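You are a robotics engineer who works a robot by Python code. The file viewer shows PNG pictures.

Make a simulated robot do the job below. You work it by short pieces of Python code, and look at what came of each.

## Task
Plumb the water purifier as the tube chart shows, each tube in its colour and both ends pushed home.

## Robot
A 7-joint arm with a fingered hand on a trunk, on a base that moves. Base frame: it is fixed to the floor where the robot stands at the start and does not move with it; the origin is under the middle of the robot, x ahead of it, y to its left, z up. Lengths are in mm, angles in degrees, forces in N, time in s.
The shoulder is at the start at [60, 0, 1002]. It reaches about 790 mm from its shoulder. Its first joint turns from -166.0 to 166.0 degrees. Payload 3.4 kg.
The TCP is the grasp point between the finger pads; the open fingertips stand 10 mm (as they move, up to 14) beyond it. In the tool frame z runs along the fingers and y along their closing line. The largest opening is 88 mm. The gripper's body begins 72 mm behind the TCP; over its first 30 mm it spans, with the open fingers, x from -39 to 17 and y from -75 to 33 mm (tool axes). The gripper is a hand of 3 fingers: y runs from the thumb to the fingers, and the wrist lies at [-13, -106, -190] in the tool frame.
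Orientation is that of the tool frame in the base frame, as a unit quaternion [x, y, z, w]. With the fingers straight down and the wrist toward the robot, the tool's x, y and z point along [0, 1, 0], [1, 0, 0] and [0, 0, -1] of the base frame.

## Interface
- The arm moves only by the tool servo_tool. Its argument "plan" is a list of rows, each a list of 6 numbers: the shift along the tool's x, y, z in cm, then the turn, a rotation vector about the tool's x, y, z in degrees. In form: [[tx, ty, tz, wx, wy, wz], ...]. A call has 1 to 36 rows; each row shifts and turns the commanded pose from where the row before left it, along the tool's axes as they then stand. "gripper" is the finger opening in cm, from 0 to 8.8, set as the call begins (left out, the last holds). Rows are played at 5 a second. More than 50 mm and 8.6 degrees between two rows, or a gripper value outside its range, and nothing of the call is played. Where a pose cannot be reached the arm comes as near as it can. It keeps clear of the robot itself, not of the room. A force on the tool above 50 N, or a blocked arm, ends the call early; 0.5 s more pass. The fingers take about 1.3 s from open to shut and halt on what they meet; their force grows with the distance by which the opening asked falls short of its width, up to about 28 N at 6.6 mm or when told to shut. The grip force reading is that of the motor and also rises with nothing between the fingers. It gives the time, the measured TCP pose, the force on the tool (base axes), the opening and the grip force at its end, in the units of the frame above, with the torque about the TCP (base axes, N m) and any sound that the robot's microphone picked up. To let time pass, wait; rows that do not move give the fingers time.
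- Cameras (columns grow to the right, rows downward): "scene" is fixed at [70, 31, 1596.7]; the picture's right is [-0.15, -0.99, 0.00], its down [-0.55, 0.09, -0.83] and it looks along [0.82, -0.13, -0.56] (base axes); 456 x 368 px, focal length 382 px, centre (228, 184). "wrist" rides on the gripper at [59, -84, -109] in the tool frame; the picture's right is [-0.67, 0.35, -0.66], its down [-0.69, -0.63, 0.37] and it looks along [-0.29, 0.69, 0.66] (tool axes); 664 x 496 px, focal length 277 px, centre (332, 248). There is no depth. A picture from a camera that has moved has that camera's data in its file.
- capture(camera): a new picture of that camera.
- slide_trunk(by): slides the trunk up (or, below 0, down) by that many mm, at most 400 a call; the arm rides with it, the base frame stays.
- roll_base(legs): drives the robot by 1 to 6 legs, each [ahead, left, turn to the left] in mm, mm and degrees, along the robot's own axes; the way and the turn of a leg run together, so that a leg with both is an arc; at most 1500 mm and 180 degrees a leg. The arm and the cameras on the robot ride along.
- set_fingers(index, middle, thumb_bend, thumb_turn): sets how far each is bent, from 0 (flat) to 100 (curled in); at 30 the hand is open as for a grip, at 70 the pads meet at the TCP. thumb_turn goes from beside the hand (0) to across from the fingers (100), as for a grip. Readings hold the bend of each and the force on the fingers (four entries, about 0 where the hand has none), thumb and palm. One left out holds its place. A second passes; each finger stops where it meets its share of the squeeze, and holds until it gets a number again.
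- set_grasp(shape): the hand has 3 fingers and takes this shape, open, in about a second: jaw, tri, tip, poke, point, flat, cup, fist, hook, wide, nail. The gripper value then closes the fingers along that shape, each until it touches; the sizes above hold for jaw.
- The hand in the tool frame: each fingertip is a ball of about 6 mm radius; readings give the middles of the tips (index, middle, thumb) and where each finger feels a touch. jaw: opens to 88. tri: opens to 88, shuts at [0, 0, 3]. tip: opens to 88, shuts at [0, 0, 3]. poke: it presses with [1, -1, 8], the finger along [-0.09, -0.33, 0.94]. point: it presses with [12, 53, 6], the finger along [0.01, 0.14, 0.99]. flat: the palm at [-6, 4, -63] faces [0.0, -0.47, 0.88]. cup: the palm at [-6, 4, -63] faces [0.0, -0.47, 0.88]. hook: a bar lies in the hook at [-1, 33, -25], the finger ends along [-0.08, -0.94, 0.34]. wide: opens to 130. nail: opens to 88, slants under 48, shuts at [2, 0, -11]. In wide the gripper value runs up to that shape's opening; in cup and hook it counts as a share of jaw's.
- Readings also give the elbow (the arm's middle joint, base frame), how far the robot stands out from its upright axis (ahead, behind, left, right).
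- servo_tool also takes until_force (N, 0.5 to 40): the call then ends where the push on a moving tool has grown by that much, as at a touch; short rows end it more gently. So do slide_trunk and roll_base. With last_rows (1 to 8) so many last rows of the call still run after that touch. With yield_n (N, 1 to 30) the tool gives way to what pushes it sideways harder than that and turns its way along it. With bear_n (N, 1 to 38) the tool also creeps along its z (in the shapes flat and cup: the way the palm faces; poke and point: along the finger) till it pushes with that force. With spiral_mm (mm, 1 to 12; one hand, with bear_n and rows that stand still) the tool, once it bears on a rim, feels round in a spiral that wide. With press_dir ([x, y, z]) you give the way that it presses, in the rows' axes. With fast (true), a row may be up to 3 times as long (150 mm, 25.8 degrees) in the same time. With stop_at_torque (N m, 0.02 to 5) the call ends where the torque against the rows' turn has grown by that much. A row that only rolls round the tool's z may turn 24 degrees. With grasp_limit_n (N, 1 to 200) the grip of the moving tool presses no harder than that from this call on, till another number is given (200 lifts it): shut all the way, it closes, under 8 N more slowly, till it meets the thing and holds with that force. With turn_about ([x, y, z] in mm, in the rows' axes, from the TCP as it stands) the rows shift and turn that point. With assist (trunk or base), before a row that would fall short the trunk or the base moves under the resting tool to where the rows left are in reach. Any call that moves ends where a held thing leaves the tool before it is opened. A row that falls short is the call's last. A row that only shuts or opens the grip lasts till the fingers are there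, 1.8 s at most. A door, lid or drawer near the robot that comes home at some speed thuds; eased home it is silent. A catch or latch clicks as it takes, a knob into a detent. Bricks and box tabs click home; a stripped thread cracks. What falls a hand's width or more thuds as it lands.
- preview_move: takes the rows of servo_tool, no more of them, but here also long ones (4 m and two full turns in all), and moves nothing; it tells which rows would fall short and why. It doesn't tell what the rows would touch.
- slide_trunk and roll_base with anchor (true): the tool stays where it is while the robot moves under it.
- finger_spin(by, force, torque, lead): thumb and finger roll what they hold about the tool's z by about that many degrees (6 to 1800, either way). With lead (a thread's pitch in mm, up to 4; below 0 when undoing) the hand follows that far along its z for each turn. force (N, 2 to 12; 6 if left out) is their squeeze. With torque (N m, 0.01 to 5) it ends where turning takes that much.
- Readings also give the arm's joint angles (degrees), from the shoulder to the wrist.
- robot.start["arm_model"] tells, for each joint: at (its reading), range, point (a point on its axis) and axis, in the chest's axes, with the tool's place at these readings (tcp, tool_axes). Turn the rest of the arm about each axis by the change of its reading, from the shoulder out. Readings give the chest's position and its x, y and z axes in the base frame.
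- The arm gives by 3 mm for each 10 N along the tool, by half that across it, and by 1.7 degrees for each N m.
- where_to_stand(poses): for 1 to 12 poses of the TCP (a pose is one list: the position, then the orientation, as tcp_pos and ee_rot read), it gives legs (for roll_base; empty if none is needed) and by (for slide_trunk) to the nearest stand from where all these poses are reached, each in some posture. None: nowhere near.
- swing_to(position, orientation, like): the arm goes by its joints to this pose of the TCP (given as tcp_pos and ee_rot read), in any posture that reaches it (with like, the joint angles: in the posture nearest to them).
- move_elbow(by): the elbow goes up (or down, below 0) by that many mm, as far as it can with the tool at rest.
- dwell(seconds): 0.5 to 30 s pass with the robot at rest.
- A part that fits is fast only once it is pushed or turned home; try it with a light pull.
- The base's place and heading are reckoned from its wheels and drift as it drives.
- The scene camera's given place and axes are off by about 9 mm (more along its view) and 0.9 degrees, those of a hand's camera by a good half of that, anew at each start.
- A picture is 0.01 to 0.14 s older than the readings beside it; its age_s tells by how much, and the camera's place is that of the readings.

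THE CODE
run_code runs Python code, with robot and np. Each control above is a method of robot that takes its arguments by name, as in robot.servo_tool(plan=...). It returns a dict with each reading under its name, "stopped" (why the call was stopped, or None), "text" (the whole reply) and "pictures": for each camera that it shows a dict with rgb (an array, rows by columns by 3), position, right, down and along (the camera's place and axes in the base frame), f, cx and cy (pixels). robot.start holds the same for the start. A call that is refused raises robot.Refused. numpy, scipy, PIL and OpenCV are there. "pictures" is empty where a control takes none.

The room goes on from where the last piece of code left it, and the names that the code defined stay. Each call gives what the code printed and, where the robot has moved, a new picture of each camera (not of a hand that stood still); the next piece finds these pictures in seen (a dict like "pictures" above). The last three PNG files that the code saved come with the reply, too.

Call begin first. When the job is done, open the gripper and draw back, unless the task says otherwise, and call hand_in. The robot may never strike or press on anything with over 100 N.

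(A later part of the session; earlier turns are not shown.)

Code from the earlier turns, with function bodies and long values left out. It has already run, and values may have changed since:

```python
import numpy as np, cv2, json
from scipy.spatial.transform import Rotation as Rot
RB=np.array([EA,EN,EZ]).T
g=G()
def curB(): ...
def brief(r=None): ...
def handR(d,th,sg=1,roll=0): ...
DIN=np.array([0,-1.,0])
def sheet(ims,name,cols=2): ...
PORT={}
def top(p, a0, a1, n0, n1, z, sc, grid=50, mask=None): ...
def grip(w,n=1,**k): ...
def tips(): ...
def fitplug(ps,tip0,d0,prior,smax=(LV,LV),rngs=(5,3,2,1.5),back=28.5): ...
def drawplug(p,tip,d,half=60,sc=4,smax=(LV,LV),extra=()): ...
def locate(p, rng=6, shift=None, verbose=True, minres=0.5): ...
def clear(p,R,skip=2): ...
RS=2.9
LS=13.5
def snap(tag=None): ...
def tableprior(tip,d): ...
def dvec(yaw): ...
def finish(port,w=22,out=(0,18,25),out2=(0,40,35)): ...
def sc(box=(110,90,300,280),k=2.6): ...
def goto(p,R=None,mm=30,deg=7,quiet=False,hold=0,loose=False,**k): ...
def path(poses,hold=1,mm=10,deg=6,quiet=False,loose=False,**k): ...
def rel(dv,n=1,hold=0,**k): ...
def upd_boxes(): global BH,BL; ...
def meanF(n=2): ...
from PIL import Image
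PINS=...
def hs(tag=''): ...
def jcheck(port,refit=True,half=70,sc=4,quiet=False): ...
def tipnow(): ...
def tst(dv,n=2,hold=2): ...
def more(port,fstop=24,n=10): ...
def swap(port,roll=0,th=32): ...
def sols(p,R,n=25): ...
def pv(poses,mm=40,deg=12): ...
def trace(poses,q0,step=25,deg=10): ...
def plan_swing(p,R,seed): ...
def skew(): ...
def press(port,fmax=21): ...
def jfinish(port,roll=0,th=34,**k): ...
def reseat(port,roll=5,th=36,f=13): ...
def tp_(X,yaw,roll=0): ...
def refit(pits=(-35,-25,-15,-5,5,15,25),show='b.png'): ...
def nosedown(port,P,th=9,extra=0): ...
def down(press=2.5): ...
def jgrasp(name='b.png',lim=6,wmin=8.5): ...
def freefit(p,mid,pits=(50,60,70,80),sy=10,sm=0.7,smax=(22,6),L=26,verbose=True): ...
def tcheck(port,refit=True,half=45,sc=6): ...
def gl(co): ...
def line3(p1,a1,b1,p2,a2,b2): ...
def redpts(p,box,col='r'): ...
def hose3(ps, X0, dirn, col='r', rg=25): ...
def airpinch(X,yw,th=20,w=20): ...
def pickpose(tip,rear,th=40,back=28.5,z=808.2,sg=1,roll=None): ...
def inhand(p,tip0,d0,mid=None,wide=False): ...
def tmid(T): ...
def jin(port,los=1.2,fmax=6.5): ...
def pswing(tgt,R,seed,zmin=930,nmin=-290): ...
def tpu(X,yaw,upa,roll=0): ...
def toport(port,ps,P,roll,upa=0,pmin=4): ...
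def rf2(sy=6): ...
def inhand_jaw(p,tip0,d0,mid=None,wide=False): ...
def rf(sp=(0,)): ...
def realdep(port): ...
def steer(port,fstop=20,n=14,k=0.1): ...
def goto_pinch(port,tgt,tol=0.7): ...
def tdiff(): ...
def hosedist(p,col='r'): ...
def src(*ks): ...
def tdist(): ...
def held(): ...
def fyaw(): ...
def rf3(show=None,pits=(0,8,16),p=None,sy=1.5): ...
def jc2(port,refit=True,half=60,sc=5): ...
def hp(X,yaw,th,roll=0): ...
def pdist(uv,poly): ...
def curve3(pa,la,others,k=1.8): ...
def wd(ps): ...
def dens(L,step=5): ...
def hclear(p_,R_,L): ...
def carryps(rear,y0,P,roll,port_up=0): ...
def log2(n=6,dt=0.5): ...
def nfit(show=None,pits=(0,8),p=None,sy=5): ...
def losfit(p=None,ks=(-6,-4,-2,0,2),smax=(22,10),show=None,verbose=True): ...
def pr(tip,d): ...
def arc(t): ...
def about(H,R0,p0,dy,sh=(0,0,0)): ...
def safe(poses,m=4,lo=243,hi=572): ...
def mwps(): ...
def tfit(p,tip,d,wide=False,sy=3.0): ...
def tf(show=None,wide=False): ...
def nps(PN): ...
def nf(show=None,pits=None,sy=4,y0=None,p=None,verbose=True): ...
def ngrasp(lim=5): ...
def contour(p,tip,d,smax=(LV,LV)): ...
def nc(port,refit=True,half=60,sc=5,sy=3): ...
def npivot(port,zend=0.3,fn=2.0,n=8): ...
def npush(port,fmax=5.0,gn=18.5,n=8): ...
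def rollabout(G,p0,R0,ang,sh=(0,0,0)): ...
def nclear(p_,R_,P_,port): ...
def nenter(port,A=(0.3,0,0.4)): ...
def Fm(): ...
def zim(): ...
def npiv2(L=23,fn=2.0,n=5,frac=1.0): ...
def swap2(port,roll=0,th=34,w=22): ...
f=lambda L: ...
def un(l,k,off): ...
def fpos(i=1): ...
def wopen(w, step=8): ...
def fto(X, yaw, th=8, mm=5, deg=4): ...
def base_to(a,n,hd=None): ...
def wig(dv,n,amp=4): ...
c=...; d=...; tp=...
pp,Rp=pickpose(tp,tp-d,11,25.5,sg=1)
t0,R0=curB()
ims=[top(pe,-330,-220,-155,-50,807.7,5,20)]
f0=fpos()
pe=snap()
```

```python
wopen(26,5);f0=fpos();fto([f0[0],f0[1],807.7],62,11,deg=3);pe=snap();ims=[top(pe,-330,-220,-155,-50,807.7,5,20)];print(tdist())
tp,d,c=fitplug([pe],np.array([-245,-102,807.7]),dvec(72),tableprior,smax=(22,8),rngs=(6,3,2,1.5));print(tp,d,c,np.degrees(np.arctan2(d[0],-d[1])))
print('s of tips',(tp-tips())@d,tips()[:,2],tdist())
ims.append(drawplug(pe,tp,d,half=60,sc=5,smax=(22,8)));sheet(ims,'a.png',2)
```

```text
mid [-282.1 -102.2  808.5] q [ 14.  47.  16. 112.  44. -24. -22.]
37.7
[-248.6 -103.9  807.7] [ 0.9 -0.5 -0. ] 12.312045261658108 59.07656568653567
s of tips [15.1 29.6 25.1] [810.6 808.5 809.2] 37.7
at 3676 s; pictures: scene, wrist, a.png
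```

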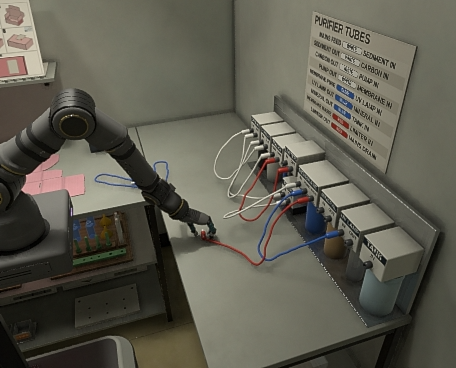

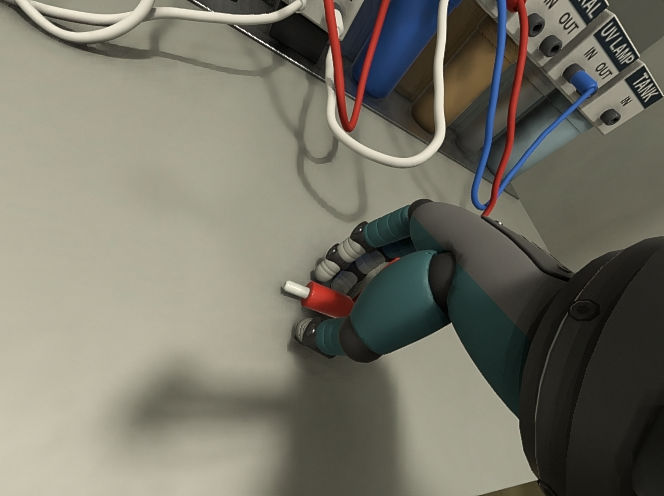

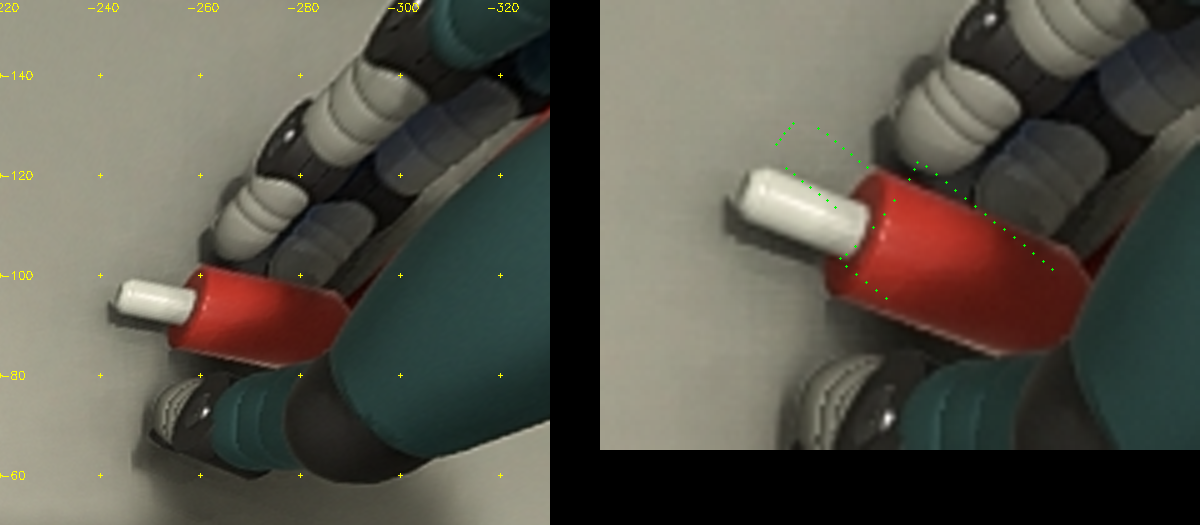

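```python
rel([0,0,-1.2],1,0);wopen(20,5);wopen(15,5);pe=snap();print(tdist(),g.r['finger forces'])
R0=curB()[1];tp0=fpos()+R0@[33,-12.5,0];tp0[2]=807.7
tp,d,c=fitplug([pe],tp0,dvec(62),tableprior,smax=(22,8),rngs=(6,3,2,1.5));print(tp,d,c,np.degrees(np.arctan2(d[0],-d[1])))
pp,Rp=pickpose(tp,tp-d,11,25.5,sg=1);t0,R0=curB();print('offset in tool',R0.T@(pp-t0),np.degrees(Rot.from_matrix(R0.T@Rp).as_rotvec()))
print('s of tips',(tp-tips())@d,tips()[:,2],tdist())
Image.fromarray(drawplug(pe,tp,d,half=60,sc=5,smax=(22,8))).save('a.png')
```

```text
24.0 [2.3, 5.7, 0.0, 0.0, 4.6, 0.0]
[-246.6  -99.7  807.6] [ 0.9 -0.5 -0. ] 6.637460288668939 62.03047940051718
offset in tool [-0.2  0.6 -0.2] [-1.5  0.  -0.4]
s of tips [18.8 32.1 24.8] [809.8 807.9 809.6] 24.0
at 3679 s; pictures: scene, wrist, a.png
```

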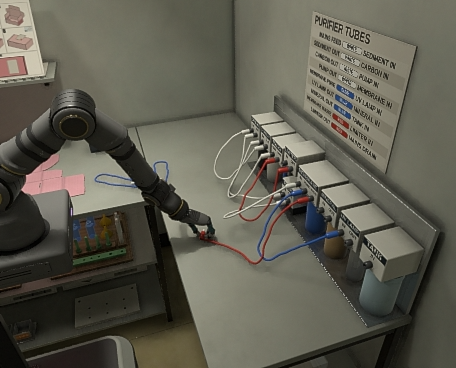

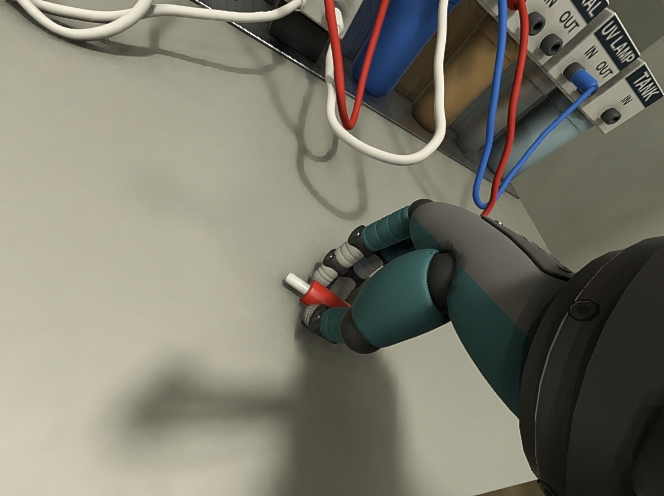

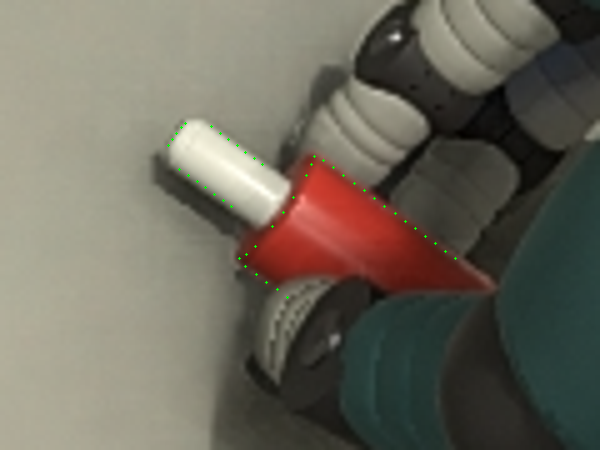

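```python
g.pl=(tp,d,11,25.5,1);_down=down
def down(press=2.5):
    grip(18,1)
    for i in range(3):
        rel([0,0,-1.5],3,0,until_force=2.0)
        if tips()[:,2].min()<806.5: break
    print(curB()[0]-pp,tips()[:,2],np.array(g.r['force'])@RB);return (curB()[0]-pp)[2]
try: jgrasp(lim=8,wmin=4)
finally: down=_down
print(held(),tdist(),g.tip,g.dir)
```

```text
[ 2.5 -0.3 -0.9] [808.8 806.2 808.1] [-0.7 -0.1  3.7]
shut t 3685.4 w 11.1 ff 8.0 [3.8, 6.7, 0.0, 0.0, 7.1] touch [[7.2, 7.6, 3.0], [-9.2, 10.1, 6.1], [0.9, -5.5, 3.4]] tips [6.5, 12.1, 2.7] [0.5, -10.9, 1.5] 
on table: tip [24.7 -2.1  8.1] pitch 11.4 yaw -2.8 c 6.1
touch [ 7.4  8.1  5.  -7.9  9.2  3.2 -0.1 -5.8  2.6] yaw -4.1 mid [-0.2  1.4  3.4] axis there [-0.2 -0.9  3. ]
inhand [24.4 -2.2  9. ] 13.3 c 5.8 w 10.6 ff 5.6
True 23.8 [24.4 -2.2  9. ] [ 1.  -0.   0.2]
at 3687 s; pictures: scene, wrist, b.png
```

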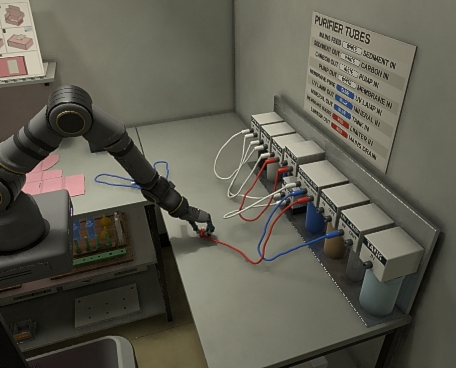

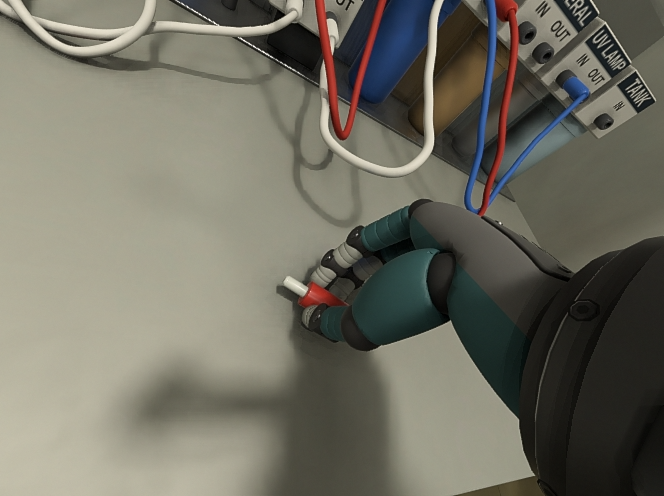

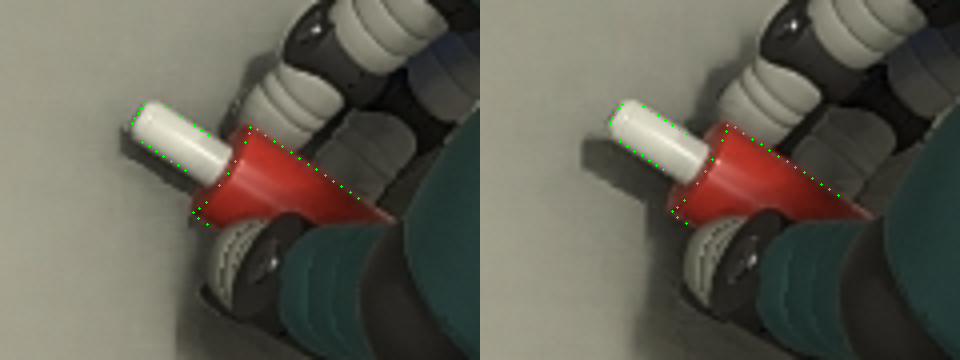

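```python
P=PORT['Li']+[-1.5,2,-1.5];print(P,clear(*tpu(P+[0,-10,0],0,3,0)))
ps=[tpu([-246,-104,880],62,0,0),tpu([-243,-135,975],56,0,0)]
path(safe(ps),mm=20,deg=5,hold=0,quiet=True);print(held(),tdist())
if held():
    g.r=robot.roll_base(legs=[base_to(-265,345)]);print(g.r['stopped'],held(),tdist())
    g.r=robot.roll_base(legs=[base_to(-262,225)],anchor=True);print(g.r['stopped'],held(),tdist());brief()
```

```text
[-224.2 -365.4  978.5] (1.7, 2, 34)
True 23.0
None True 23.0
None True 23.0
t 3694.1 B [-264.3 -217.2  977.7] F [ 0.1  0.5 -0.6] w 10.6 ff 5.8 q [  6.   0.   9. 139. 108. -14. -70.]
at 3694 s; pictures: scene, wrist
```

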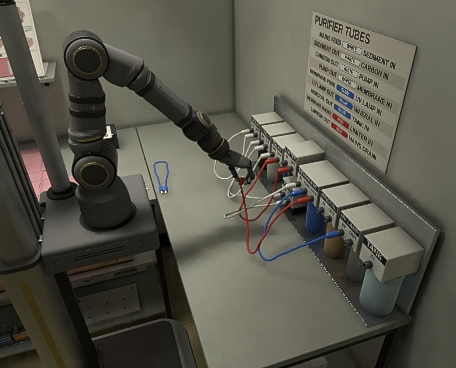

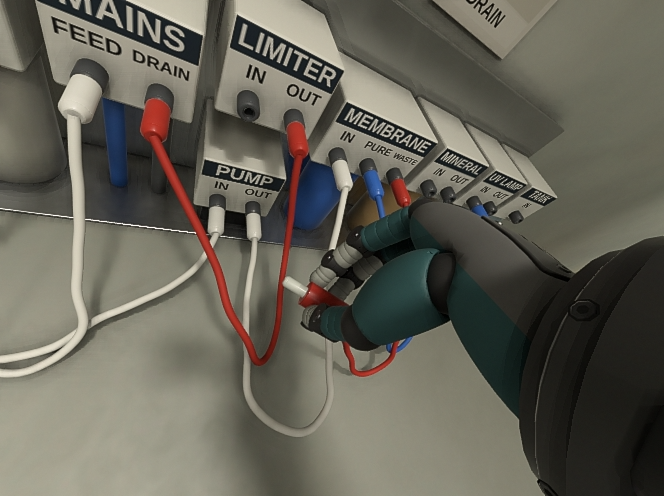

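```python
print([(ro,clear(*tpu(P+[0,-10,0],0,3,ro))) for ro in (-10,-6,-3,0)])
roll=-5
ps=[tpu(P+[-8,95,6],35,0,roll/2),tpu(P+[0,60,4],10,2,roll),tpu(P+[0.5,30,2],0,3,roll),tpu(P+[0,-10,0],0,3,roll)]
Q,e,m,dq=trace([curB()]+ps,g.r['joint angles']);print(Q[-1].round(),e,m.round(),dq,wd(ps))
if e<2 and m.min()>5 and dq<25:
    path(safe(ps[:3]),mm=15,deg=5,hold=0,quiet=True);print(held(),tdist())
    g.P=P.copy();g.P0=P.copy();goto(*tpu(g.P+[0.5,14,1.5],0,3,roll),hold=1,mm=8,quiet=True);Image.fromarray(jcheck('Li')).save('a.png')
```

```text
[(-10, (7.0, 2, 34)), (-6, (4.9, 2, 34)), (-3, (3.3, 2, 34)), (0, (1.7, 2, 34))]
[ -0.  45.  28.  80. 114. -80. -35.] 0.0019053766980645075 [139.  73. 101.   8.  48.  35. 102.] 14.388121827268268 [321, 397, 446, 483]
True 23.2
off [ 4.9 14.5 -0.8] dir [-0.4 -1.1] | hand [24.2 -2.5 11. ] 17.5 c 11.2 | P [-226.7 -365.7  979.3] 12.3 | F [ 0.5 -0.2  0.1] ff 5.8 w 10.5
at 3698 s; pictures: scene, wrist, a.png
```

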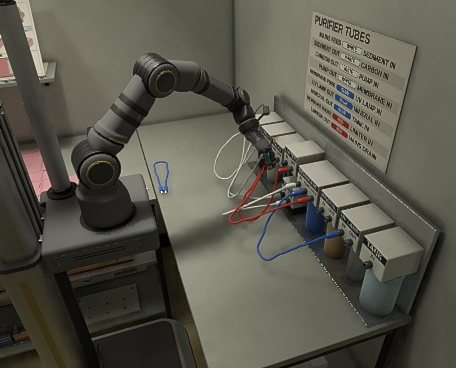

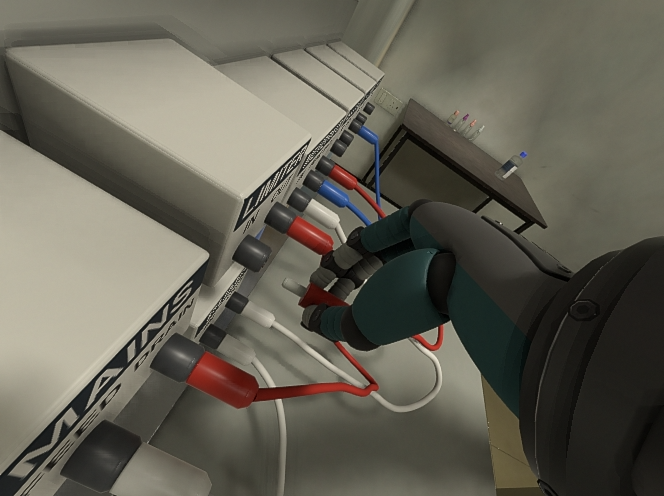

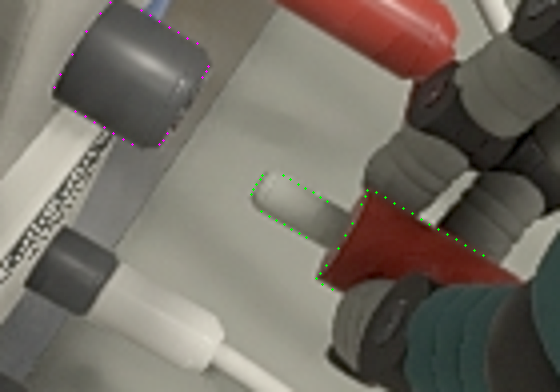

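```python
goto(*tpu(g.P+[0.5,12,1],0,3,roll),hold=1,mm=8,quiet=True);im=jcheck('Li')
f_=locate(g.last,minres=0.35,verbose=False);print('label says',f_(PORT['Li']) if f_ else None)
if held():
    ok=jin('Li',los=1.6,fmax=6.5);print(ok,g.dep,g.F)
```

```text
off [-0.6 11.8  0.5] dir [-0.1  2.3] | hand [24.2 -2.3 11.2] 18.0 c 8.1 | P [-227.3 -364.7  978.2] 11.8 | F [ 0.1 -0.6 -0.4] ff 5.6 w 10.5 
locate: too few 0
label says None
off [-5.5  6.1  1.3] dir [-0.6  1.7] | hand [23.8 -2.2 11.4] 18.6 c 8.2 | P [-221.2 -364.6  979.1] 15.9 | F [ 0.6 -0.6 -0.9] ff 5.5 w 10.5 
off [6.1 4.5 0.1] dir [-1.1  1. ] | hand [23.6 -1.9 11.7] 19.4 c 9.7 | P [-226.3 -365.6  979.2] 12.1 | F [-0.5  0.3 -0.3] ff 5.0 w 10.5 
off [-3.9  2.9  0.9] dir [-0.4  2. ] | hand [24.1 -2.3 11.4] 18.3 c 9.2 | P [-221.2 -364.9  980.2] 15.7 | F [-0.2  0.8  0.4] ff 5.5 w 10.5 
off [0.8 3.7 1.4] dir [-1.   1.5] | hand [23.7 -1.9 11.5] 18.9 c 9.7 | P [-220.3 -365.6  980.2] 19.3 | F [-0.3 -0.2  0.8] ff 5.8 w 10.2 
off [0.2 0.5 1.7] dir [-1.   1.5] | hand [23.8 -2.1 11.5] 18.9 c 0 | P [-221.5 -365.1  979. ] 16.7 | F [-0.1  0.5 -0.4] ff 5.0 w 10.2 
off [5.9 0.1 1.7] dir [-1.   1.5] | hand [23.8 -2.1 11.5] 18.9 c 0 | P [-227.2 -366.9  978.1] 16.7 | F [ 0.   2.1 -0.3] ff 7.7 w 10.2 
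off [ 6.1 -0.2  1.9] dir [-1.   1.5] | hand [23.8 -2.1 11.5] 18.9 c 0 | P [-227.2 -366.9  978.2] 15.7 | F [0.1 4.4 0.5] ff 7.9 w 10.6 
on the rim?
probe (np.float64(1.1674560885985408), np.float64(1.4990151037245072)) tip [-218.4 -365.7  981.3] in by -1.4 F [-0.5  3.3  0.2] w 10.6 7.9
probe (np.float64(-1.1674560885985408), np.float64(-1.4990151037245072)) tip [-221.6 -365.1  978.7] in by -2.0 F [-0.6  3.1 -0.2] w 9.3 7.7
probe (np.float64(2.212022062607762), np.float64(2.8402391438990664)) tip [-218.5 -365.3  982.8] in by -1.8 F [0.1 3.6 0.2] w 9.4 8.0
probe (np.float64(-2.212022062607762), np.float64(-2.8402391438990664)) tip [-223.7 -366.4  977.7] in by -0.7 F [-0.7  4.1 -0.1] w 11.3 7.8
probe None
False 0.20309008490056613 [0.1 4.4 0.5]
at 3718 s; pictures: scene, wrist, a.png
```

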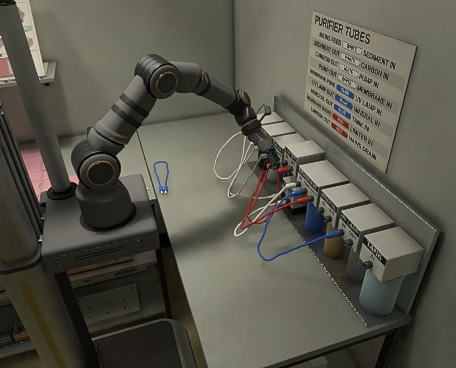

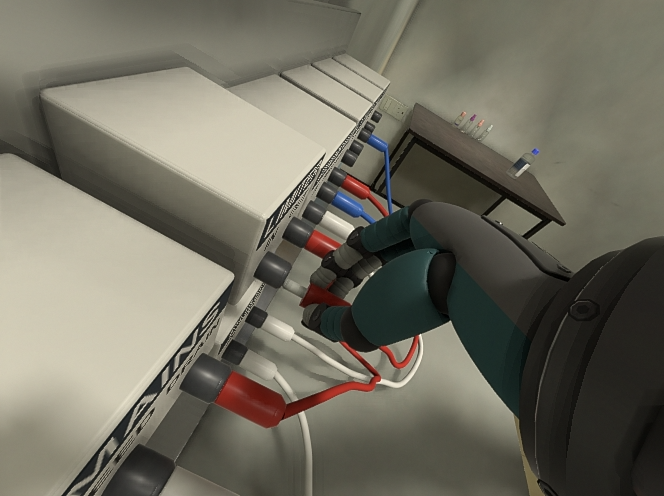

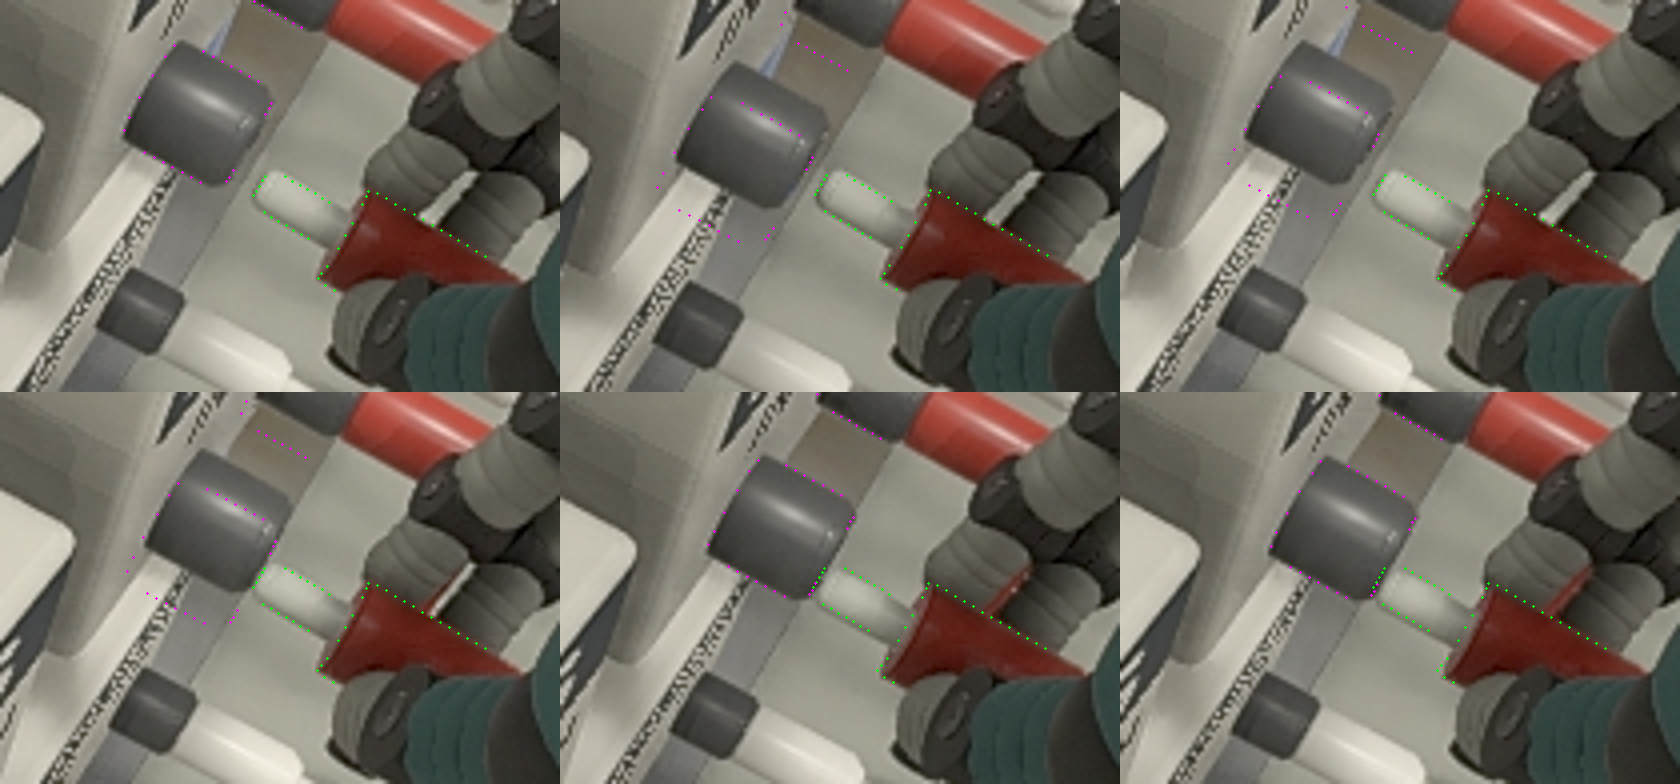

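```python
rel([0,4,0],1,0);g.P0=np.array([-227.6,-365.6,978.3]);g.P=g.P0.copy();im=jcheck('Li')
if held():
    goto(*tpu(g.P+[0.5,8,1],0,3,roll),hold=1,mm=8,quiet=True);jcheck('Li')
    ok=jin('Li',los=1.6,fmax=6.5);print(ok,g.dep,g.F)
```

```text
off [ 2.7  3.7 -1.4] dir [-0.3  0.6] | hand [23.8 -2.2 11.8] 19.7 c 7.7 | P [-226.5 -366.6  980.1] 11.4 | F [ 0.8  0.7 -0.1] ff 8.4 w 11.3 
off [0.6 9.2 1.1] dir [-0.2  2.5] | hand [23.6 -2.  12. ] 20.3 c 7.5 | P [-226.9 -366.1  980.2] 8.2 | F [ 0.1 -0.6 -0.5] ff 7.9 w 11.3 
off [1.2 6.4 0.7] dir [-1.   3.9] | hand [24.  -1.9 11.7] 18.8 c 6.9 | P [-227.2 -366.3  979.9] 8.9 | F [-0.5  0.4 -0.7] ff 8.0 w 9.6 
off [1.  3.7 2. ] dir [-0.9  3.8] | hand [23.9 -1.9 11.8] 18.9 c 8.2 | P [-228.2 -364.4  979. ] 10.1 | F [ 0.5  1.1 -0.4] ff 7.9 w 9.6 
off [0.4 3.1 0.9] dir [-1.   3.7] | hand [23.9 -1.9 11.8] 19.0 c 8.0 | P [-227.  -366.3  978.2] 7.7 | F [ 0.5 -0.3 -1.2] ff 8.0 w 9.6 
off [1.4 0.7 1.5] dir [-1.   3.7] | hand [23.9 -1.9 11.8] 19.0 c 0 | P [-227.4 -366.5  979.4] 9.7 | F [-0.2  0.4  0.1] ff 8.1 w 9.0 
off [ 1.8 -0.2  1. ] dir [-1.   3.7] | hand [23.9 -1.9 11.8] 19.0 c 0 | P [-227.9 -366.1  978.2] 11.9 | F [ 0.1 -0.1  0. ] ff 8.0 w 9.0 
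off [ 1.  -1.9  1.4] dir [-1.   3.7] | hand [23.9 -1.9 11.8] 19.0 c 0 | P [-227.3 -366.7  978.8] 11.4 | F [-0.1 -0.   0.1] ff 7.9 w 9.0 
off [ 1.2 -2.7  1.1] dir [-1.   3.7] | hand [23.9 -1.9 11.8] 19.0 c 0 | P [-226.5 -366.   978.6] 10.6 | F [-0.8  1.4  0. ] ff 8.5 w 9.0 
off [ 1.1 -3.7  1.1] dir [-1.1  3.8] | hand [23.9 -1.9 11.8] 19.0 c 0 | P [-227.3 -366.1  980.1] 13.7 | F [-1.6  3.   0.1] ff 7.9 w 9.1 
off [ 1.5 -4.9  1.7] dir [-1.   3.7] | hand [23.9 -1.9 11.8] 19.0 c 0 | P [-226.9 -365.8  978.5] 12.8 | F [-0.8  4.4  0.2] ff 8.0 w 10.0 
off [ 1.4 -6.6  1.9] dir [-1.   3.7] | hand [23.9 -1.9 11.8] 19.0 c 0 | P [-227.4 -366.   979.1] 12.2 | F [-0.4  3.9  0.6] ff 8.1 w 10.0 
off [ 1.4 -7.3  2.1] dir [-1.   3.7] | hand [23.9 -1.9 11.8] 19.0 c 0 | P [-227.2 -366.7  979.8] 13.1 | F [-0.8  3.4  0.3] ff 8.3 w 9.3 
off [ 1.3 -8.1  2.4] dir [-1.   3.7] | hand [23.9 -1.9 11.8] 19.0 c 0 | P [-226.7 -365.6  979.4] 13.1 | F [-0.2  5.7  0.1] ff 8.0 w 9.3 
off [ 1.1 -9.1  2.5] dir [-1.   3.7] | hand [23.9 -1.9 11.8] 19.0 c 0 | P [-226.3 -365.3  979.6] 5.7 | F [-0.5  6.7  0.6] ff 8.1 w 9.3 
True 9.140202689644696 [-0.5  6.7  0.6]
at 3729 s; pictures: scene, wrist, a.png
```

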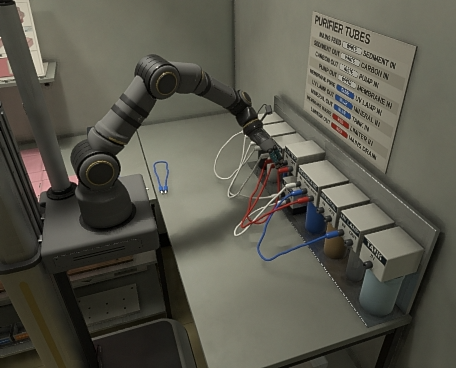

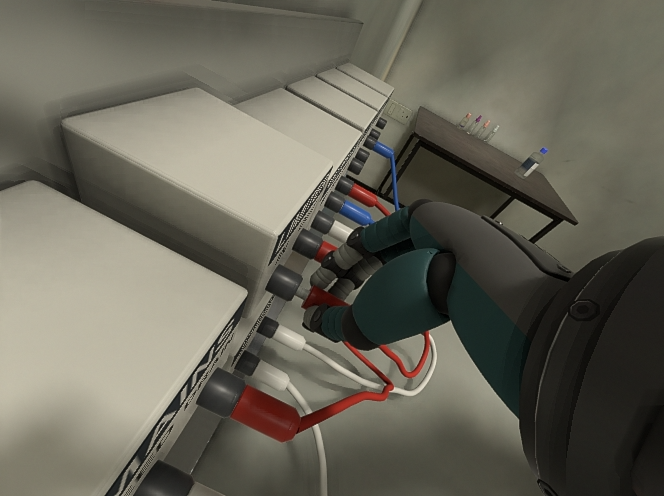

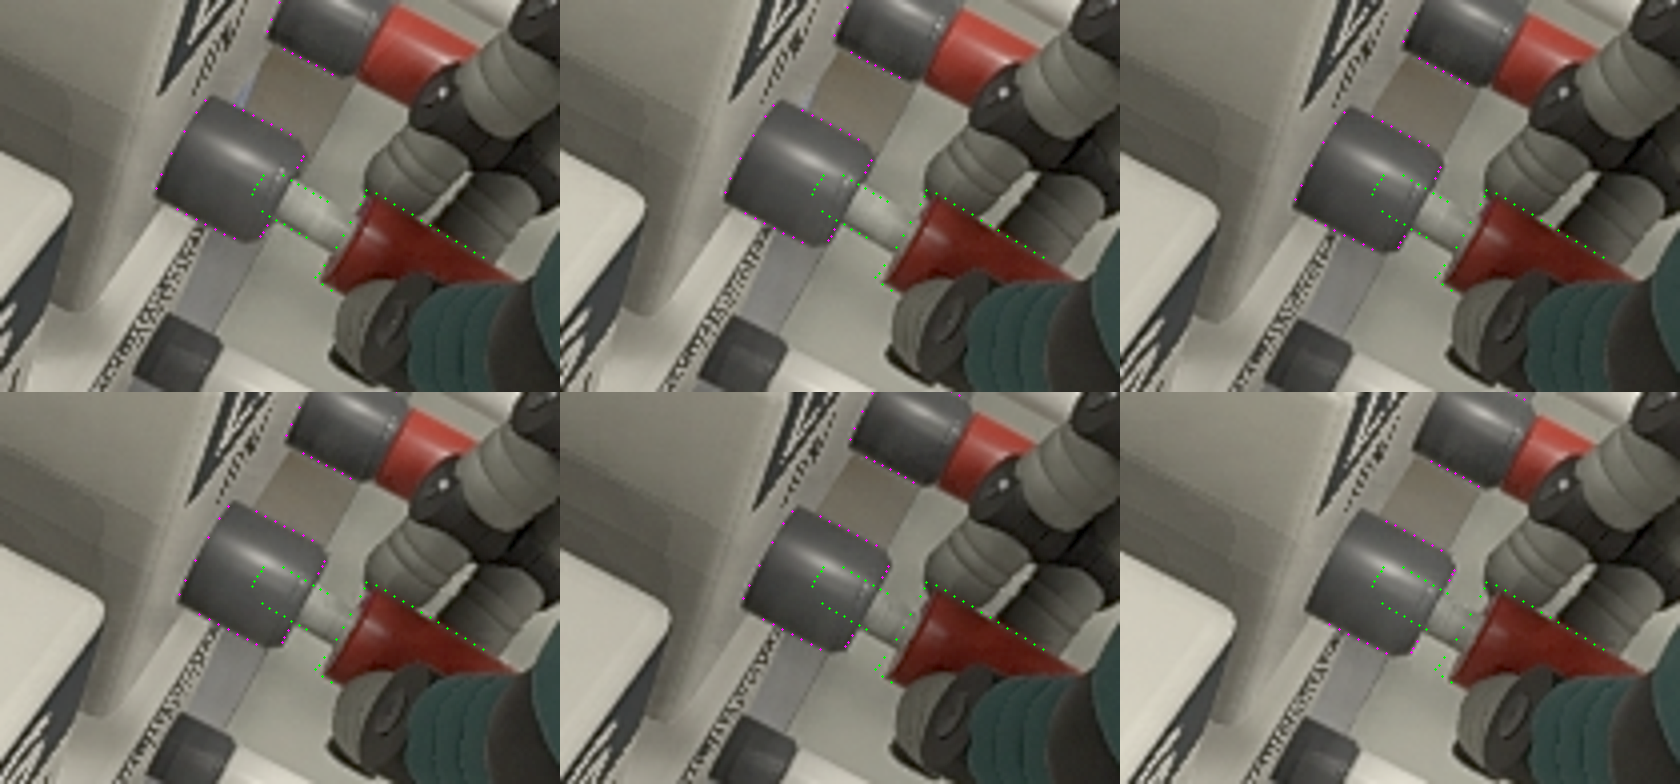

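```python
print(g.shift)
for ro in (-15,-10,-5,0):
    R=handR(DIN,34,1,ro);print(ro,clear(PORT['Li']+g.shift+[0.5,18,0]-R@PINS['tip'],R))
swap2('Li',-8,34);print(g.P,g.dep);brief()
```

```text
[0. 0. 0.]
-15 (10.8, 2, 34)
-10 (8.0, 2, 34)
-5 (5.3, 2, 34)
0 (2.5, 2, 34)
open 36.1 [0.0, 2.0, 0.1, 0.0, 0.0]
seat [-0.3 -6.2  0.2] [ -1.4 -57.2   3.4] 10.4
clear (6.3, 2, 34) (6.0, 2, 34)
[-227.7 -366.4  980. ] 6.197613270477632
t 3739.1 B [-226.8 -340.7  980.7] F [0.5 0.  0. ] w 19.8 ff 0.0 q [-14.  34.  11. 101. 106. -63. -11.]
at 3739 s; pictures: scene, wrist, b.png
```

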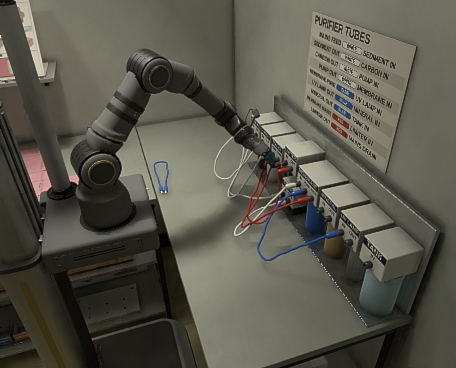

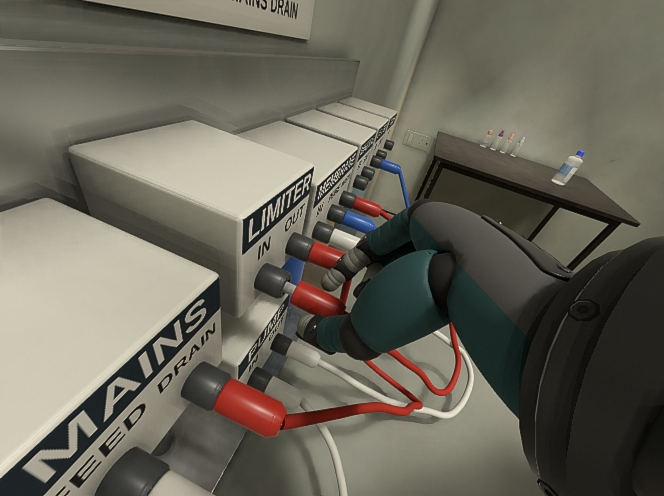

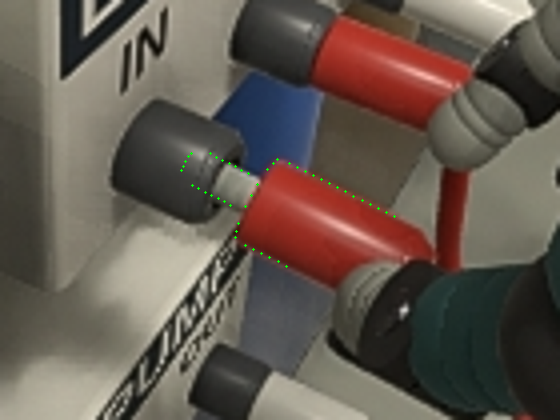

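```python
goto_pinch('Li',[0.7,32.5-g.dep,-1.2]);grip(0,4,grasp_limit_n=20);hs();print(meanF())
if g.r['finger_force']>16 and held(): ok=press('Li');print(ok)
```

```text
locate: too few 1
pinch at [ 1.1 27.1 -1.1]
 t 3743.5 w 8.2 ff 20.4 [19.4, 0.0, 0.1, 0.0, 18.7] touch [[0.9, 7.0, 2.8], None, [0.1, -7.5, 2.9]] tips [1.0, 9.8, 3.4] [0.3, -10.8, 1.7] 
[-0.7  0.4 -0.1]
[-0.8  0.6  0.3]
   depth 6.2 lat [-0.  0.] dir [-1.7  2.5] c 10.8 F [-0.8  0.6  0.3] w 8.2 19.8 
  dep 7.5 dir [-1.5  2.9] F [-0.5  2.9  0. ] pinch [ 0.9 26.8 -1.1] w 8.2 20.1 
locate: too few 1
  dep 6.1 dir [0.3 2.3] F [-1.   5.1  0.2] pinch [ 0.3 26.6 -0.4] w 8.1 20.5 
locate: too few 0
  dep 6.4 dir [1.9 0.9] F [-1.4  6.1  0.1] pinch [-1.6 25.5  0.5] w 7.8 20.5 
locate: too few 0
  dep 6.8 dir [1.3 1. ] F [-1.   8.3  0.5] pinch [-1.5 25.   0.5] w 7.8 19.8 
  dep 8.0 dir [0.1 0.9] F [-0.9 10.9 -0.1] pinch [-0.6 23.5 -0.4] w 7.9 20.1 
   depth 8.5 lat [-0.2  0.2] dir [0.2 1.9] c 10.4 F [-0.6 11.2 -0.3] w 7.6 28.1 
locate: too few 0
  dep 8.0 dir [1.5 1.6] F [-0.1 13.  -0.1] pinch [-2.  23.5 -0.1] w 7.6 28.2 
   ** 3751.3 heard: snap
locate: too few 0
  dep 12.7 dir [ 3.5 -0.5] F [-0.6 10.4 -0.2] pinch [-2.1 18.8 -0.2] w 7.6 27.7 ['heard: snap']
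locate: too few 0
  dep 13.0 dir [ 3.4 -0.6] F [-0.1 12.7 -0.5] pinch [-2.1 18.2  0. ] w 7.6 27.7 
  dep 12.6 dir [-0.3  1. ] F [ 0.4 15.9 -0.1] pinch [-0.  18.4  0.3] w 7.6 27.7 
True
at 3753 s; pictures: scene, wrist, a.png
```

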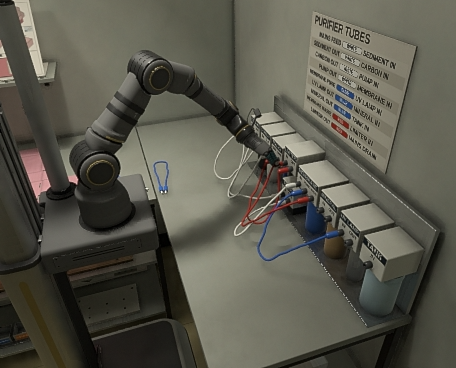

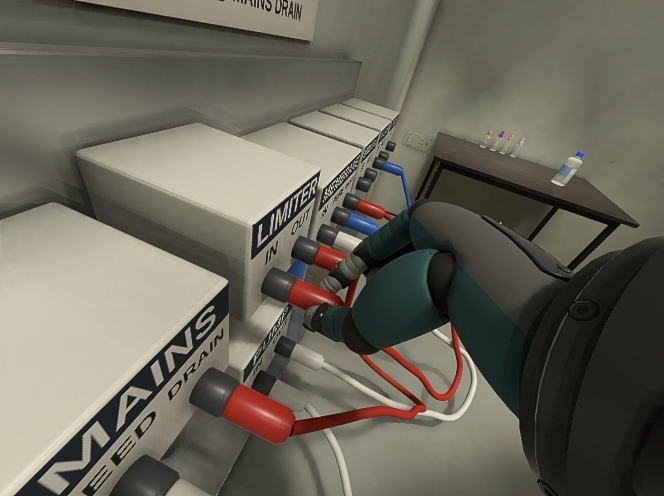

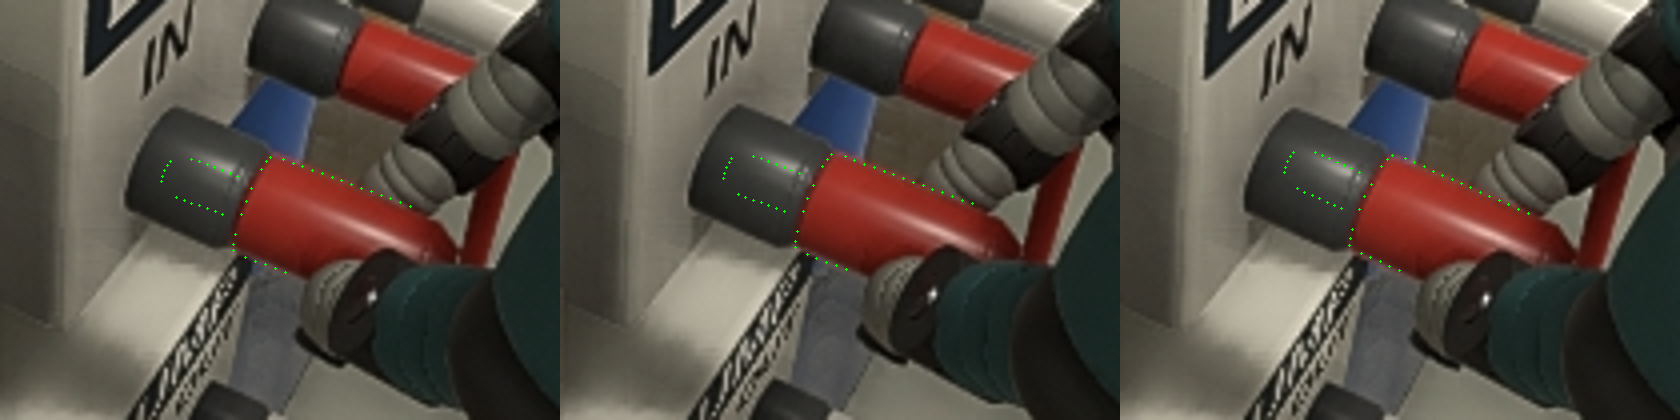

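```python
finish('Li',w=20);upd_boxes();brief()
Image.fromarray(sc((120,90,440,330),4)).save('a.png')
```

```text
locate: too few 0
seat [ -0.3 -12.1   0.2] [ -0.6 -57.3   1.6] 12.1
DONE ['Mp', 'Ui', 'Po', 'Mi', 'Pi', 'Co', 'So', 'Ci', 'Dr', 'Lo', 'Fe', 'Si', 'Mw', 'Li']
t 3758.0 B [-228.8 -281.  1040.5] F [-0.5  0.5 -0.5] w 19.5 ff 0.0 q [-13.  17.  14. 114. 111. -66. -14.]
at 3758 s; pictures: scene, wrist, b.png, a.png
```

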